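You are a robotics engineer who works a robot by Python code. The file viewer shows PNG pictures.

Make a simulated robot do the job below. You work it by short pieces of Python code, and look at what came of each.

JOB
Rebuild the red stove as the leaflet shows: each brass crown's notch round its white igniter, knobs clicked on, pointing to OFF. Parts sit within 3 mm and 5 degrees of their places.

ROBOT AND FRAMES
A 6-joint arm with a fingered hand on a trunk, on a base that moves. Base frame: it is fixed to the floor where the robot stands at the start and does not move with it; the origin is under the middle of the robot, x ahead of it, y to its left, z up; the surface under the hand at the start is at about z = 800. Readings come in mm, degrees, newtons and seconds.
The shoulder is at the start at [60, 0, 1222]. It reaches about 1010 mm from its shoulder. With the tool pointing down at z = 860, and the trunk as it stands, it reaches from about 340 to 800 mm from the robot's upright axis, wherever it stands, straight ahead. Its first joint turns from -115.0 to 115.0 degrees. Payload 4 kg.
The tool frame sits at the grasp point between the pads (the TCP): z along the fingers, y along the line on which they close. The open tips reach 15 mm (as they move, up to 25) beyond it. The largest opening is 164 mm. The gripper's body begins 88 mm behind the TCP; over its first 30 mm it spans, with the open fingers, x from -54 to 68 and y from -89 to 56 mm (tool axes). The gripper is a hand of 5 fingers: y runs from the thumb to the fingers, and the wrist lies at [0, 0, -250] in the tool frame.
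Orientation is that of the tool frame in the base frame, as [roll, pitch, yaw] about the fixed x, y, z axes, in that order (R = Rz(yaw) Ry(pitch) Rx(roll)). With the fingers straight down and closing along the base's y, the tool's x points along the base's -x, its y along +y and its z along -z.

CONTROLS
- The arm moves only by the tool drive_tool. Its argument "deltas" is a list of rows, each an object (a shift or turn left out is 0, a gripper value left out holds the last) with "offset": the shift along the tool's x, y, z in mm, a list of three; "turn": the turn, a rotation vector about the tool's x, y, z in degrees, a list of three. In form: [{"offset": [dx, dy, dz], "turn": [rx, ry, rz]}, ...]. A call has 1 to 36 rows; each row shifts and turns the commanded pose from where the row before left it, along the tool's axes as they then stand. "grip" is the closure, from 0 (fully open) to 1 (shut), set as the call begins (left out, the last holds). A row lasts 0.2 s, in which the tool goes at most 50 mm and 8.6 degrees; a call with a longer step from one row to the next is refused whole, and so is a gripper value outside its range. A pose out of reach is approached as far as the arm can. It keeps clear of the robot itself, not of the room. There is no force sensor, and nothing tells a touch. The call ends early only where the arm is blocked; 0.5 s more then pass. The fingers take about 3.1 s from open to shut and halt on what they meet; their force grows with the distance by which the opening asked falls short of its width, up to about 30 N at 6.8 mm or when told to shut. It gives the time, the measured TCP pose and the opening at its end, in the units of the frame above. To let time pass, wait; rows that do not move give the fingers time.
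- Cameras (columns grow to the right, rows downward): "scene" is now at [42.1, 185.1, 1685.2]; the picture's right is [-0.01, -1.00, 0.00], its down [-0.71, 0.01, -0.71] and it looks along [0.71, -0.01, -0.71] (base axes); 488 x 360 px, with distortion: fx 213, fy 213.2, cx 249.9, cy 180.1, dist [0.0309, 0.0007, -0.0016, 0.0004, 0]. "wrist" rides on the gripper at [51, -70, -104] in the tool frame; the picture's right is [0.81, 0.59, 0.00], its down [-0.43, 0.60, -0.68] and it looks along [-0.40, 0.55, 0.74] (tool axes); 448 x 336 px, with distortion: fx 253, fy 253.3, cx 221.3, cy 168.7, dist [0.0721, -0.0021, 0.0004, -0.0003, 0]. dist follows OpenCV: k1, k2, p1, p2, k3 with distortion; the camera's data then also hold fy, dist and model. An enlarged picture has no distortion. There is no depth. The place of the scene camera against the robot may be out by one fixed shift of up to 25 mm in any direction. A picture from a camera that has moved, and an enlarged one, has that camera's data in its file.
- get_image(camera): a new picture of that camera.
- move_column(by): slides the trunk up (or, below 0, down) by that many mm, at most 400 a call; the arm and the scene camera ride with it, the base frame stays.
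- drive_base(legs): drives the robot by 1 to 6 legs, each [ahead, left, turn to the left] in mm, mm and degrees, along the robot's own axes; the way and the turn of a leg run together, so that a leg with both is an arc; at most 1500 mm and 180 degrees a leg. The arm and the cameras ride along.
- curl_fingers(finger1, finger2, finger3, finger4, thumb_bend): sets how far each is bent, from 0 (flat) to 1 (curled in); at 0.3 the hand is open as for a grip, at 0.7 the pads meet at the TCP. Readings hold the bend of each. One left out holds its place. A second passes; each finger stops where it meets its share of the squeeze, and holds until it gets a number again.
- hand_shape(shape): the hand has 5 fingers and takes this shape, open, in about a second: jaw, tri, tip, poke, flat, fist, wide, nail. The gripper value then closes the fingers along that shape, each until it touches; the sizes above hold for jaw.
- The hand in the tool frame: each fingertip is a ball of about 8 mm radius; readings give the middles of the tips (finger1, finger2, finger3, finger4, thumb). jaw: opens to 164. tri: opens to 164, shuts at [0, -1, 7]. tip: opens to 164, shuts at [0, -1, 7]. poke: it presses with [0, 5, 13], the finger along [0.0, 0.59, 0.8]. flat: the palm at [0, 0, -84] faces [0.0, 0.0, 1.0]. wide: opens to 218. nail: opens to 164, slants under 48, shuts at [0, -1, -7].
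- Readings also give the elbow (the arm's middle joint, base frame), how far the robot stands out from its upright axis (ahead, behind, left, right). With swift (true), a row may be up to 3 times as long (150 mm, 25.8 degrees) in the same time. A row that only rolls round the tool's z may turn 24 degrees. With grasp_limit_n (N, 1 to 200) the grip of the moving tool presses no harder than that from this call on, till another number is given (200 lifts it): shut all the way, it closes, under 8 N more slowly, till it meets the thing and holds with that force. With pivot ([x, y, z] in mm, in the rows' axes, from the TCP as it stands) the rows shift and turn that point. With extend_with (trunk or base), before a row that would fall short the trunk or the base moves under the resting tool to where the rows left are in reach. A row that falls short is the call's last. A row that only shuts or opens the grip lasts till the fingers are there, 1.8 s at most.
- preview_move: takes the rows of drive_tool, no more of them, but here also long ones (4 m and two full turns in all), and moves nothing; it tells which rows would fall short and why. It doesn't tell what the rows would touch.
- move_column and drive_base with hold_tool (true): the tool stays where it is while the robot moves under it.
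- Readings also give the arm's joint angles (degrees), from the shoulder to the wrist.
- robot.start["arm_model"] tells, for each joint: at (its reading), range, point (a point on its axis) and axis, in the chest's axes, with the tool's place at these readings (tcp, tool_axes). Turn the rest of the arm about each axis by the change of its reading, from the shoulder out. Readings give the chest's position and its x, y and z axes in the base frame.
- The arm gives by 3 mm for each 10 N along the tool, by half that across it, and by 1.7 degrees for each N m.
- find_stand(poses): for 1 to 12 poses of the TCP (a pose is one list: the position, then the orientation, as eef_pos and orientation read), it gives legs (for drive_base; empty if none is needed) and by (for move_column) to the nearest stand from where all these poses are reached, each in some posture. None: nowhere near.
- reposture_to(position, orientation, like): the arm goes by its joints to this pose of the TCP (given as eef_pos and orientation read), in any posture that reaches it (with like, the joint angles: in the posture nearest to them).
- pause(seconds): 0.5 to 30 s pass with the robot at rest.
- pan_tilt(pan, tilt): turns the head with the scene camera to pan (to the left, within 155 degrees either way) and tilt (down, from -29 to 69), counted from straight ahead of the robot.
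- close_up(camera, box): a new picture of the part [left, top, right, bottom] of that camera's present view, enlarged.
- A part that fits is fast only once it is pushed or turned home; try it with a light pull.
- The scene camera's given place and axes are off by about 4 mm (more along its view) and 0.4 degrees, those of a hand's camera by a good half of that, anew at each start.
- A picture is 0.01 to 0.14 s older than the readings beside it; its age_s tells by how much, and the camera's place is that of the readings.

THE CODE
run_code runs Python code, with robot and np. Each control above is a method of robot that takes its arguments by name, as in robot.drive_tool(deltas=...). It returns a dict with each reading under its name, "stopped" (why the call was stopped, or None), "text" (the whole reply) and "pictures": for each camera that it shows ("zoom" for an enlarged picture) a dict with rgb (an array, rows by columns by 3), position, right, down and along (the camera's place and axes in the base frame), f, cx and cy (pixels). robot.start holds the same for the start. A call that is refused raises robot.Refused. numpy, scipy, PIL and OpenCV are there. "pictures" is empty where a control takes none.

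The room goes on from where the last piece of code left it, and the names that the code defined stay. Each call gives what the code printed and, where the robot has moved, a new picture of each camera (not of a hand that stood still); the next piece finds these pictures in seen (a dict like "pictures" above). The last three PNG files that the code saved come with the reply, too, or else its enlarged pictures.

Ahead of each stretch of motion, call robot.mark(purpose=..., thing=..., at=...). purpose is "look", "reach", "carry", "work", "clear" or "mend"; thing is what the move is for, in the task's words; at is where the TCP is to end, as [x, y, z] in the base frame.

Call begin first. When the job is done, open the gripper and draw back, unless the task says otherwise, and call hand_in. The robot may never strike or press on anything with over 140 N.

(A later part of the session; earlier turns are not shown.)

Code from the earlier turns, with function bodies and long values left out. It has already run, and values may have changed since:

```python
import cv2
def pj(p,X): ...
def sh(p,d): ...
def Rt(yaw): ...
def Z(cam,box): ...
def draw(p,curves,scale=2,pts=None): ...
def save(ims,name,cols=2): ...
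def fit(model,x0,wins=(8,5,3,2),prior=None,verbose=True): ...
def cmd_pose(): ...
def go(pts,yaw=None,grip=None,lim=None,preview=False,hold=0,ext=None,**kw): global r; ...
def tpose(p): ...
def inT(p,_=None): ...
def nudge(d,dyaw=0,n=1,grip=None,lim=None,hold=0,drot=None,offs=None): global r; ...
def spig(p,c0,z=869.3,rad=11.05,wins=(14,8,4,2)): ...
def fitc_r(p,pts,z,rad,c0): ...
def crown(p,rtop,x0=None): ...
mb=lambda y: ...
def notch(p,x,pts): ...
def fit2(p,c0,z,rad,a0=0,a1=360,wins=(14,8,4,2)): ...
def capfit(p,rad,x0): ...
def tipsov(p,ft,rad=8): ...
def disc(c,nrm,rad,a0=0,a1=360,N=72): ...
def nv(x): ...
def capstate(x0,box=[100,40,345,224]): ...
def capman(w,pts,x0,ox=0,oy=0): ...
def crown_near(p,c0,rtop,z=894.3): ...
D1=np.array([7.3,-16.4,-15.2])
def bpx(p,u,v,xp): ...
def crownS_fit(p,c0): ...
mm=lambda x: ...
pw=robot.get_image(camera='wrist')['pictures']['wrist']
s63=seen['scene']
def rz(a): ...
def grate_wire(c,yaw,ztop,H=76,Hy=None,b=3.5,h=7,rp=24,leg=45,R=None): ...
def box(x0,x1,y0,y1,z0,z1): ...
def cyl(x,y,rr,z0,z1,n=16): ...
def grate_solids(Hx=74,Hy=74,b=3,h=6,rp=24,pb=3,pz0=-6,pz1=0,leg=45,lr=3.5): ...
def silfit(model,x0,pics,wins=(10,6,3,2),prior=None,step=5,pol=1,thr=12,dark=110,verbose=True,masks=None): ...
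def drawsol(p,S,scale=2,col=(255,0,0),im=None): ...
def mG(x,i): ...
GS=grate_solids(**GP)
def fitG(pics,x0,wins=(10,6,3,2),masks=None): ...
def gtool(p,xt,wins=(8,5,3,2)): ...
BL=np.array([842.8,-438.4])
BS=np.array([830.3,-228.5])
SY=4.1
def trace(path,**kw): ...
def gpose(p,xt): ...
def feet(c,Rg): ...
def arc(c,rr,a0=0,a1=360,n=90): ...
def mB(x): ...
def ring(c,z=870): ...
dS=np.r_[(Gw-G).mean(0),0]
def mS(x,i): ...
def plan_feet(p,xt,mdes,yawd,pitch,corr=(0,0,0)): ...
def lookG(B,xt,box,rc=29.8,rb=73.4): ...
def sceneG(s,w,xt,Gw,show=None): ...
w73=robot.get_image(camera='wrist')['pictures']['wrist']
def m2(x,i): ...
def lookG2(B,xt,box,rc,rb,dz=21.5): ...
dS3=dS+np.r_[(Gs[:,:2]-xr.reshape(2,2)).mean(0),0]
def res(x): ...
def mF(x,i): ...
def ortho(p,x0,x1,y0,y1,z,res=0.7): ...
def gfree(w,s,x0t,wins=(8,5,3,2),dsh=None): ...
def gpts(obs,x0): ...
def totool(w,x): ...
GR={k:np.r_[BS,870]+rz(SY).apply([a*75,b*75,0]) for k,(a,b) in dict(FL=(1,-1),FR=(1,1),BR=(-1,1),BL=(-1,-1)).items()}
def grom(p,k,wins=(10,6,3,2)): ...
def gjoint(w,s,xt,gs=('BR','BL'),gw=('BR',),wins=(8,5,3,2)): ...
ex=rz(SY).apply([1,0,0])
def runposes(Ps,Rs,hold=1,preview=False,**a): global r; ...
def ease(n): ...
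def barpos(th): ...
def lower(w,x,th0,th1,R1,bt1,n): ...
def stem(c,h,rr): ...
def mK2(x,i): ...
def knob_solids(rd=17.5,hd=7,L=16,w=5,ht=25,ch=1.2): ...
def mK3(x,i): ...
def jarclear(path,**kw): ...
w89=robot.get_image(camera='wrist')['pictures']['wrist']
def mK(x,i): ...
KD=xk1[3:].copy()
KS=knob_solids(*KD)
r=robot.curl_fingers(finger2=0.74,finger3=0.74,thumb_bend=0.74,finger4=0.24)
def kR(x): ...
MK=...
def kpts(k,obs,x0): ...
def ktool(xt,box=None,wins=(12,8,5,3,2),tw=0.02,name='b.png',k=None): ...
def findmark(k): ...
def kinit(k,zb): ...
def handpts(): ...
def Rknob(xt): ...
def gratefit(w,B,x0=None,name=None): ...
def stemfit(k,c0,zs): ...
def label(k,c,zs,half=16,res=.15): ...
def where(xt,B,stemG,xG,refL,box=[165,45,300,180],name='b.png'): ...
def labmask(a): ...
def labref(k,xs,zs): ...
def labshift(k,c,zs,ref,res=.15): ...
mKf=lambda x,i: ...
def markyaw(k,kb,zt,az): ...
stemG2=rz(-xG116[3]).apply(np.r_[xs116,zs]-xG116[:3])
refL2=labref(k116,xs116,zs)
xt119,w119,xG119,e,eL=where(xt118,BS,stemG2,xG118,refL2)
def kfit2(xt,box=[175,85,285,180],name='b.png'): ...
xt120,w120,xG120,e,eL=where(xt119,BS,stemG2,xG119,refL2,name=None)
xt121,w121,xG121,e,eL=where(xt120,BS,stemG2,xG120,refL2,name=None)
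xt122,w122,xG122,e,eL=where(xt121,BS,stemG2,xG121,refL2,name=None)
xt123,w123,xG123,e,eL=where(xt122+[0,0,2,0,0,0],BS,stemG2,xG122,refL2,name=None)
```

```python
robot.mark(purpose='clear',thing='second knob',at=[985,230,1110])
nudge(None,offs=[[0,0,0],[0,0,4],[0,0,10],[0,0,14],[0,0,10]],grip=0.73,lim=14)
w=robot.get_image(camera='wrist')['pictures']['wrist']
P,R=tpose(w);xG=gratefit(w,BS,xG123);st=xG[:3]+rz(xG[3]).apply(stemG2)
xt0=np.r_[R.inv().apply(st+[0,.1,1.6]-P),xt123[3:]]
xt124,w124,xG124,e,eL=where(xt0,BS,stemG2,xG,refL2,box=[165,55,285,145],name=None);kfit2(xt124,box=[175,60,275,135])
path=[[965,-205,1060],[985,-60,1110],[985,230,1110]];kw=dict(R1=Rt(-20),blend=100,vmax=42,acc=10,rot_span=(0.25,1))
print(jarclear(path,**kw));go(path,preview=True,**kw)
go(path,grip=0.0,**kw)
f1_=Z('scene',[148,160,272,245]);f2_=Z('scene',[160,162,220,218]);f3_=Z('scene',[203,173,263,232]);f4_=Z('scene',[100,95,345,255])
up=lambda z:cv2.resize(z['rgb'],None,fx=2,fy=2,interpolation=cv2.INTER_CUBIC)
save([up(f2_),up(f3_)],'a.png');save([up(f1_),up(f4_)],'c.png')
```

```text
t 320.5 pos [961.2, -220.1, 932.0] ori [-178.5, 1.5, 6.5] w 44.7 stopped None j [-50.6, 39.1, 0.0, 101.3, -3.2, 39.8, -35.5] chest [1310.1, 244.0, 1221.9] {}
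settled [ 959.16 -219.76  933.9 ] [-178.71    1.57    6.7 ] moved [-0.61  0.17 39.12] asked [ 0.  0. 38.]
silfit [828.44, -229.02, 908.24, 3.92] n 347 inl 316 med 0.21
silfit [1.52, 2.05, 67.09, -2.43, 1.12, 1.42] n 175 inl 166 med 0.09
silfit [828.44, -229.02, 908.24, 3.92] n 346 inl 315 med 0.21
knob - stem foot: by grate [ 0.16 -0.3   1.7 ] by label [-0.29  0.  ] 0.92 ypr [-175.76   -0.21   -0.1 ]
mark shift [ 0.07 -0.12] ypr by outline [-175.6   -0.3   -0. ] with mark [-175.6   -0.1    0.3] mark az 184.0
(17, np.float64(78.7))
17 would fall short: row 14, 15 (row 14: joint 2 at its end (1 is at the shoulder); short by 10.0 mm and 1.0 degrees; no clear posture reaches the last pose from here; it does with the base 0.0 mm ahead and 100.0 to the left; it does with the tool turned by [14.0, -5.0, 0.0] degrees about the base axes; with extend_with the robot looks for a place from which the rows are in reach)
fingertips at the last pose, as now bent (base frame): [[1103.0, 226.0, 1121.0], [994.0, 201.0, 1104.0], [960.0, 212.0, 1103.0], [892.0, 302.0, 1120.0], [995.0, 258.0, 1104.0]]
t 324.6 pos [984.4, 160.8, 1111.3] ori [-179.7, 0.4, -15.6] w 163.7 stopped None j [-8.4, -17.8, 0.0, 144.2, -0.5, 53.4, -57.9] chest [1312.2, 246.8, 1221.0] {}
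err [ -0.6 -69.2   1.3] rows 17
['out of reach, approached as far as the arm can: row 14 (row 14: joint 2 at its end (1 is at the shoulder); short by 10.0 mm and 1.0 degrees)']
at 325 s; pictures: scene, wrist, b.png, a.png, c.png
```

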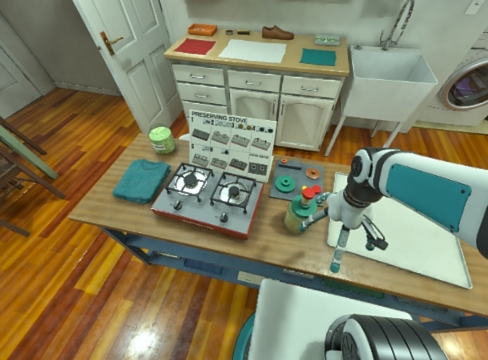

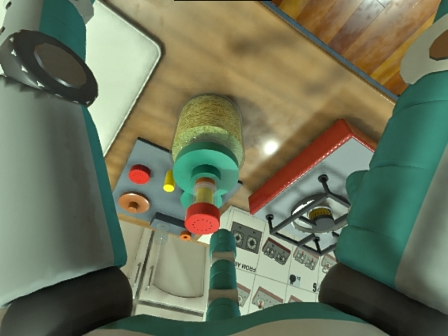

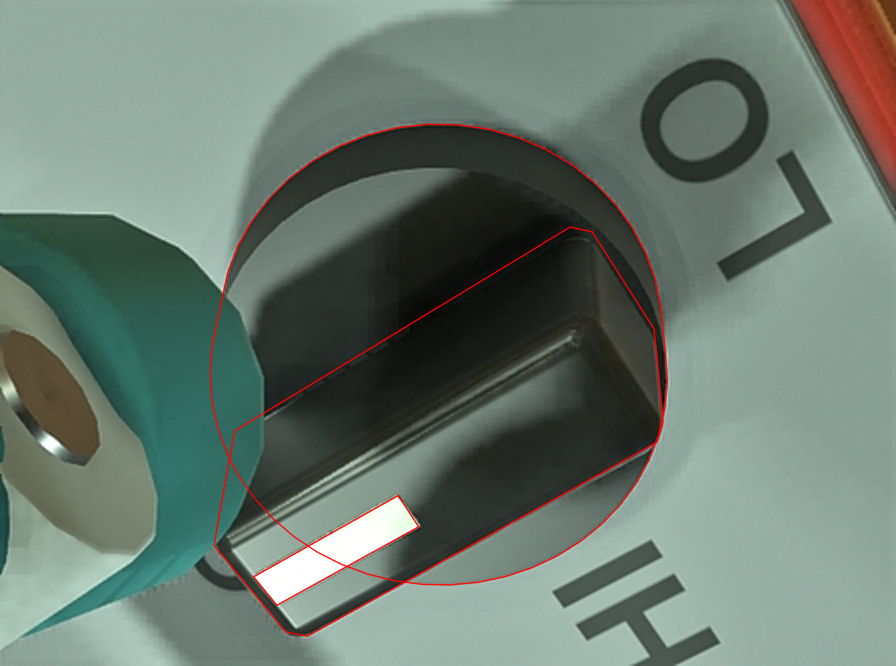

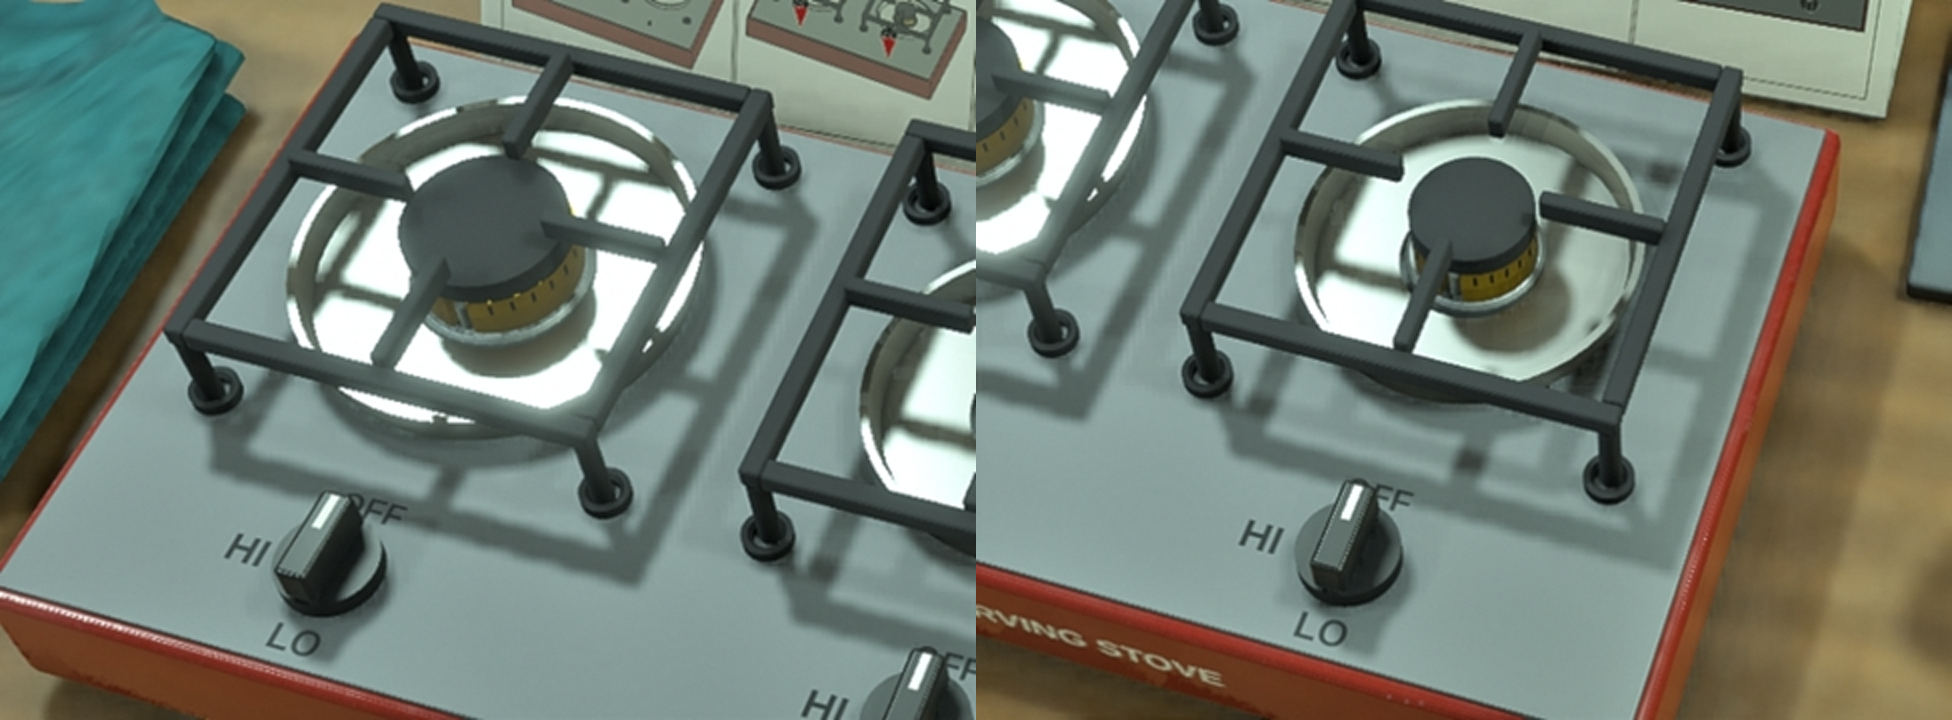

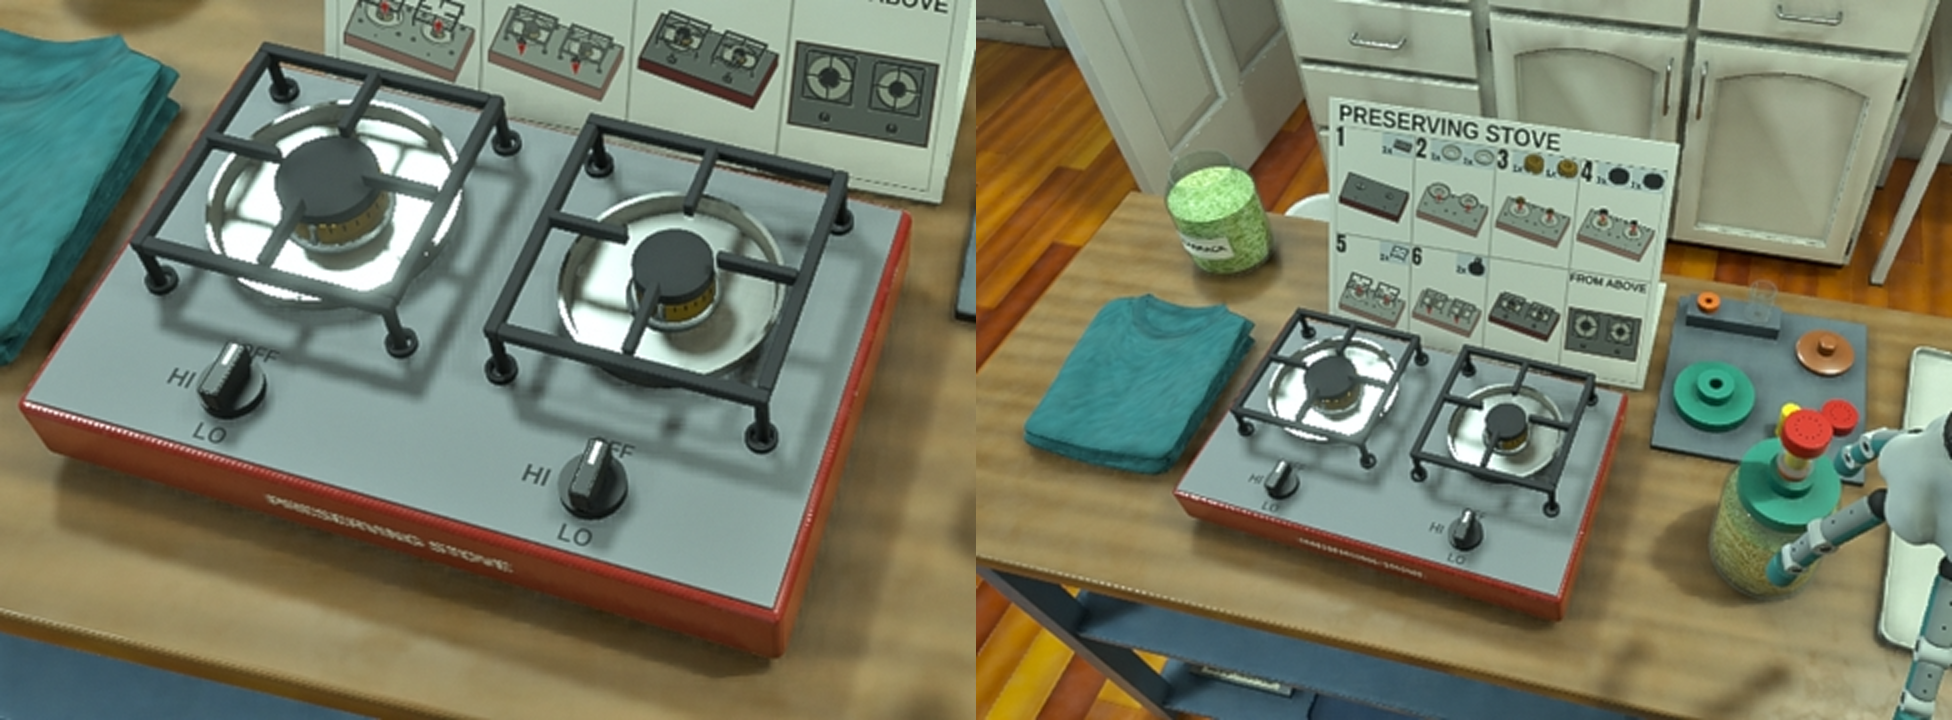

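```python
for nm,k,B,rb,rc in (('large',f2_,BL,75.2,29.8),('small',f3_,BS,64,21)):
    q=sh(k,D1+dS3);G0=[np.r_[B,0]+rz(SY).apply([a*75,b*75,0]) for a in(1,-1) for b in(1,-1)]
    xg_=silfit(lambda x,i:[cyl(g[0]+x[0],g[1]+x[1],8.9,864,870,20) for g in G0],[0,0],[q],wins=(14,8,4,2),step=2,dark=130,verbose=False)
    q=sh(k,D1+dS3-np.r_[xg_,0])
    xc=silfit(lambda x,i:[cyl(x[0],x[1],x[2],892,898.5,40)],[*B,rc],[q],wins=(10,6,3,2),step=2,dark=110,verbose=False)
    xw=fit(lambda x:[(q,arc([x[0],x[1],877],x[2],90,280))],[*B,rb],wins=(8,5,3,2),prior=lambda y:[(y[2]-rb)*2],verbose=False)
    xgr=silfit(lambda x,i:[rz(x[2]).apply(s)+[x[0],x[1],907.2] for s in GS],[*B,SY],[q],wins=(8,4,2),verbose=False)
    print(nm,'off the grommets\' middle: cap',np.round(xc[:2]-B,1),'r',xc[2].round(1),'bowl',np.round(xw[:2]-B,1),'r',xw[2].round(1),'grate',np.round(xgr[:2]-B,1),'yaw',xgr[2].round(1))
def crop(w,X,h=22,z=12):
    u=pj(w,[X])[0];M=np.array([[z,0,-z*(u[0]-h)],[0,z,-z*(u[1]-h)]],float);return cv2.warpAffine(w['rgb'],M,(2*h*z,2*h*z),flags=cv2.INTER_CUBIC)
u=pj(sh(seen['scene'],D1+dS3),[[*(BL+25*ex[:2]),884],[*(BS+18*ex[:2]),884]])
za,zb=[Z('scene',[a-9,b-7,a+9,b+7])['rgb'] for a,b in u]
save([za,zb,crop(w89,[*(BS+18*ex[:2]),884]),crop(w73,[*(BL+25*ex[:2]),884])],'a.png')
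sN=Z('scene',[262,150,342,245])
save([ortho(sh(s63,D1+dS),470,920,-160,200,806),ortho(sh(sN,D1+dS3),470,920,-160,200,806)],'c.png')
```

```text
large off the grommets' middle: cap [ 0.5 -0. ] r 30.7 bowl [-0.5 -0.7] r 72.4 grate [ 0.8 -1.2] yaw 3.5
small off the grommets' middle: cap [1.6 1.5] r 23.4 bowl [ 3.2 -1.1] r 63.9 grate [-1.9  0.1] yaw 3.4
at 325 s; pictures: a.png, c.png
```

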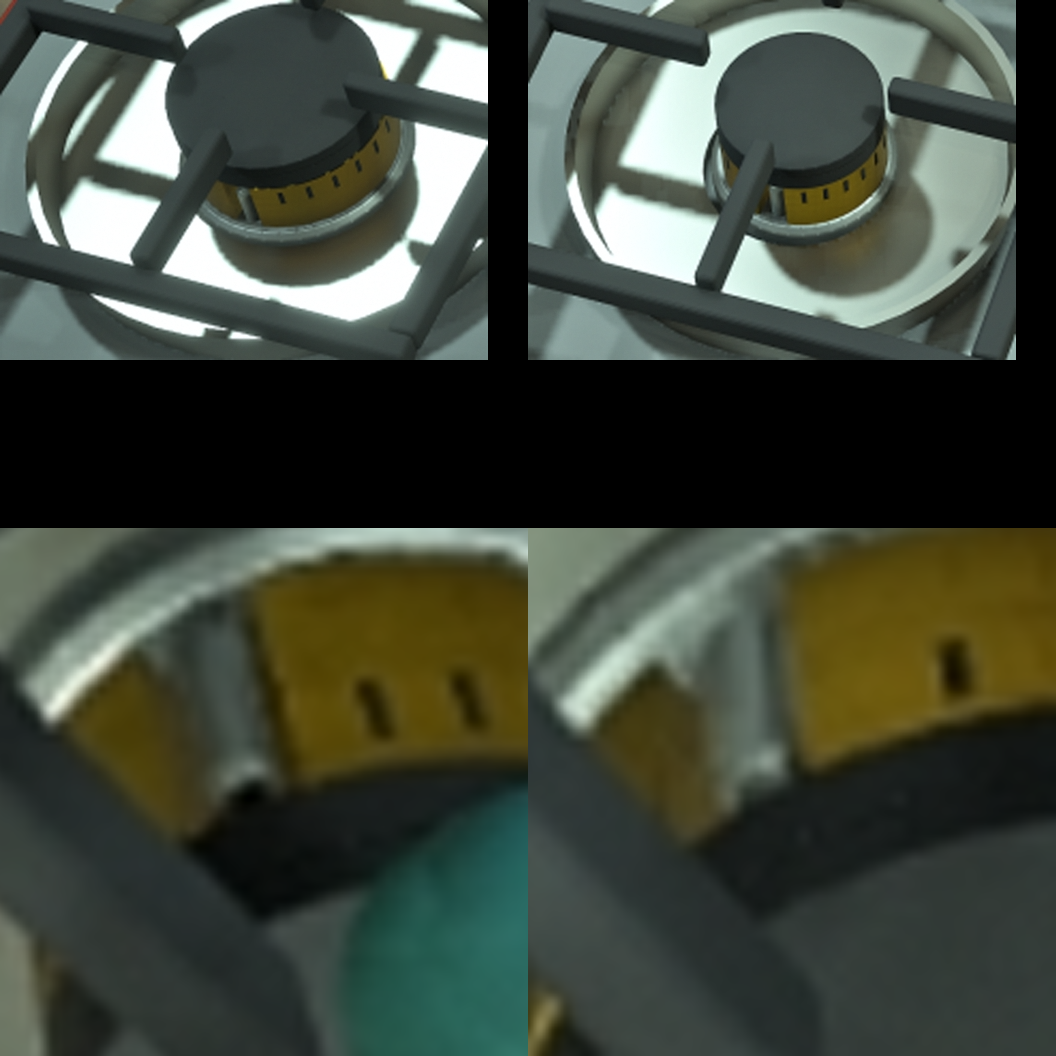

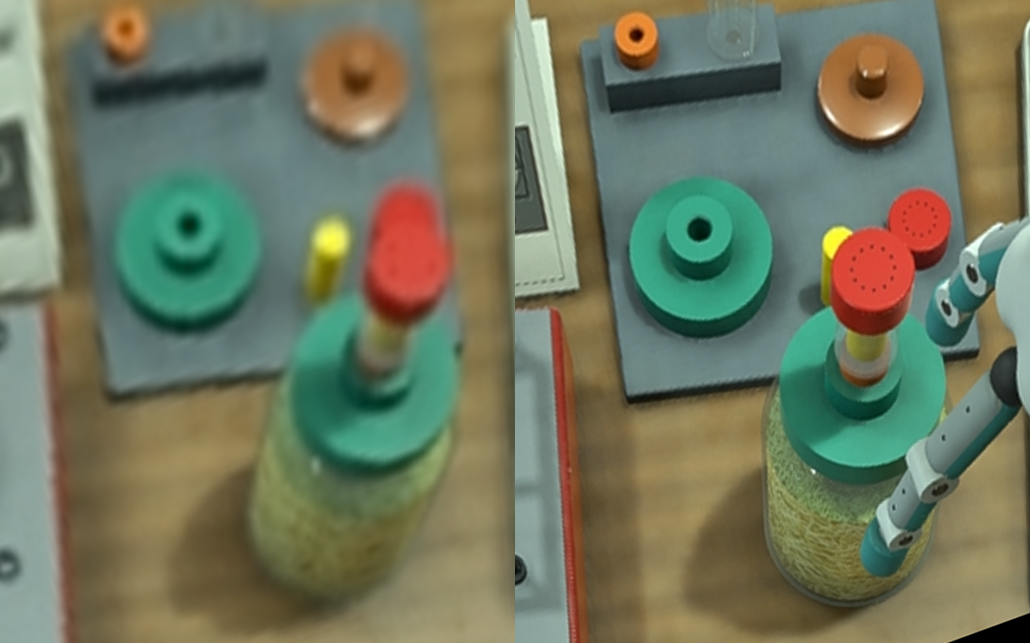

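```python
big=lambda p,curves,s=3:draw(p,curves,scale=s)
kb0=pw
xg0=silfit(lambda x,i:[cyl(GR[k][0]+x[0],GR[k][1]+x[1],8.9,864+x[2],870+x[2],20) for k in('BR','BL')],[0,0,0],[kb0],wins=(6,4,2),step=1.5,dark=130)
q0=sh(kb0,-xg0)
xr0=fit(lambda x:[(q0,arc([x[0],x[1],877],x[2]))],[*BS,65],wins=(4,2,1.5))
xc0=fit(lambda x:[(q0,arc([x[0],x[1],x[2]],x[3]))],[*BS,898.5,22],wins=(5,3,2),prior=lambda y:[(y[2]-898.5)*5])
print('before the mishap: rim',xr0[:2]-BS,xr0[2],'cap',xc0[:2]-BS,xc0[2:])
q9=sh(w89,-np.array([828.05,-226.98,907.69])+np.r_[BS,907.2]+[-1.2,0.5,0])
save([big(q0,[arc([*xr0[:2],877],xr0[2]),arc(xc0[:3],xc0[3])])[0:620,380:1000],big(q9,[arc([*xr0[:2],877],xr0[2]),arc(xc0[:3],xc0[3])])[100:720,480:1100]],'a.png')
zz=Z('scene',[214,181,254,211]);qz=sh(zz,D1+dS3-np.r_[xg_,0])
save([draw(qz,[arc([*xr0[:2],877],xr0[2]),arc(xc0[:3],xc0[3])],scale=3)],'c.png')
```

```text
silfit [-0.87, 0.53, -1.01] n 92 inl 90 med 0.28
fit [830.71, -229.3, 63.8] n 69 inl 47 med 0.4
fit [830.98, -228.41, 898.5, 22.94] n 86 inl 80 med 0.21
before the mishap: rim [ 0.41 -0.8 ] 63.797479368933374 cap [0.68 0.09] [898.5   22.94]
at 325 s; pictures: a.png, c.png
```

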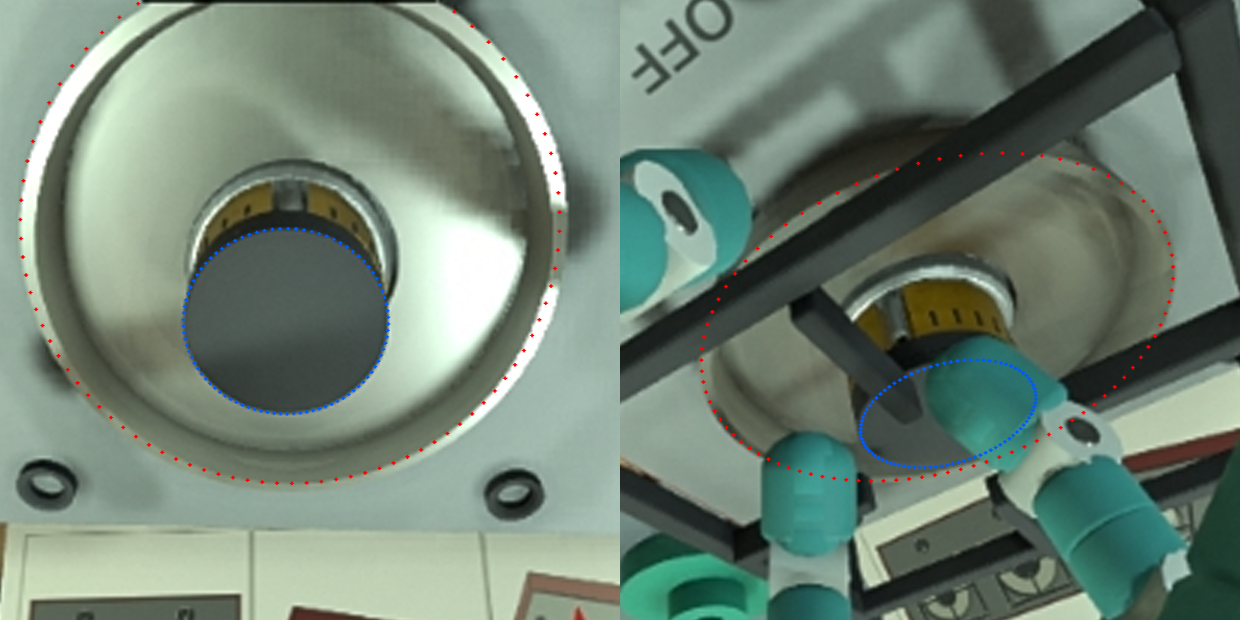

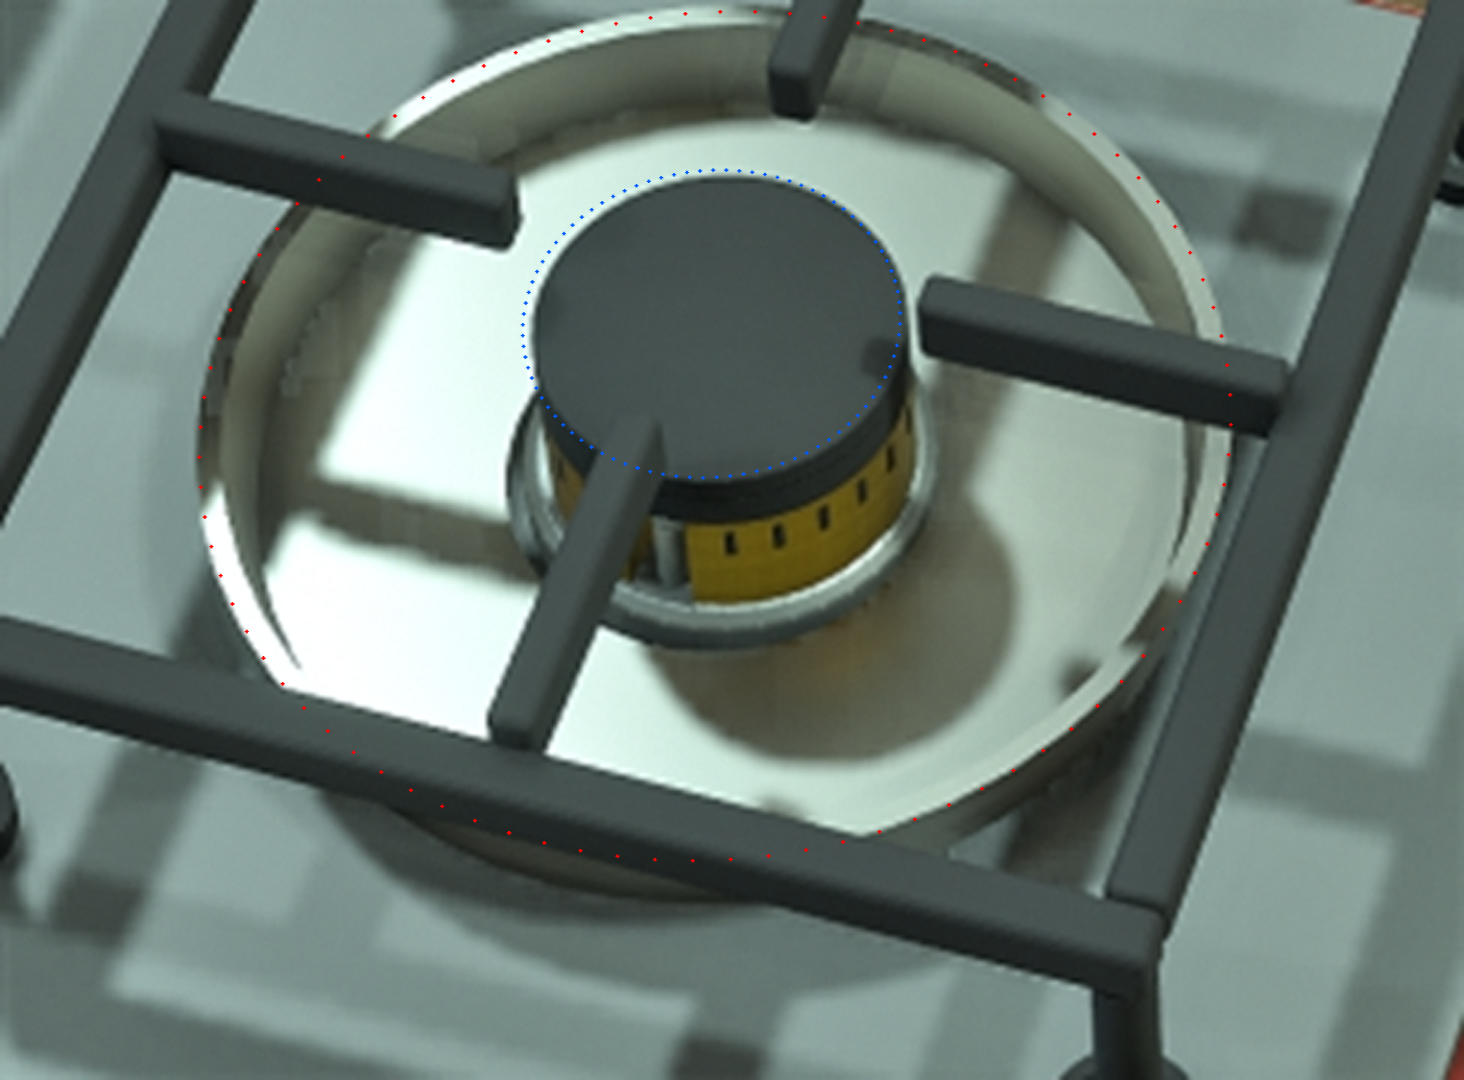

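Request:
hand_in()

```text
Handed in.
```

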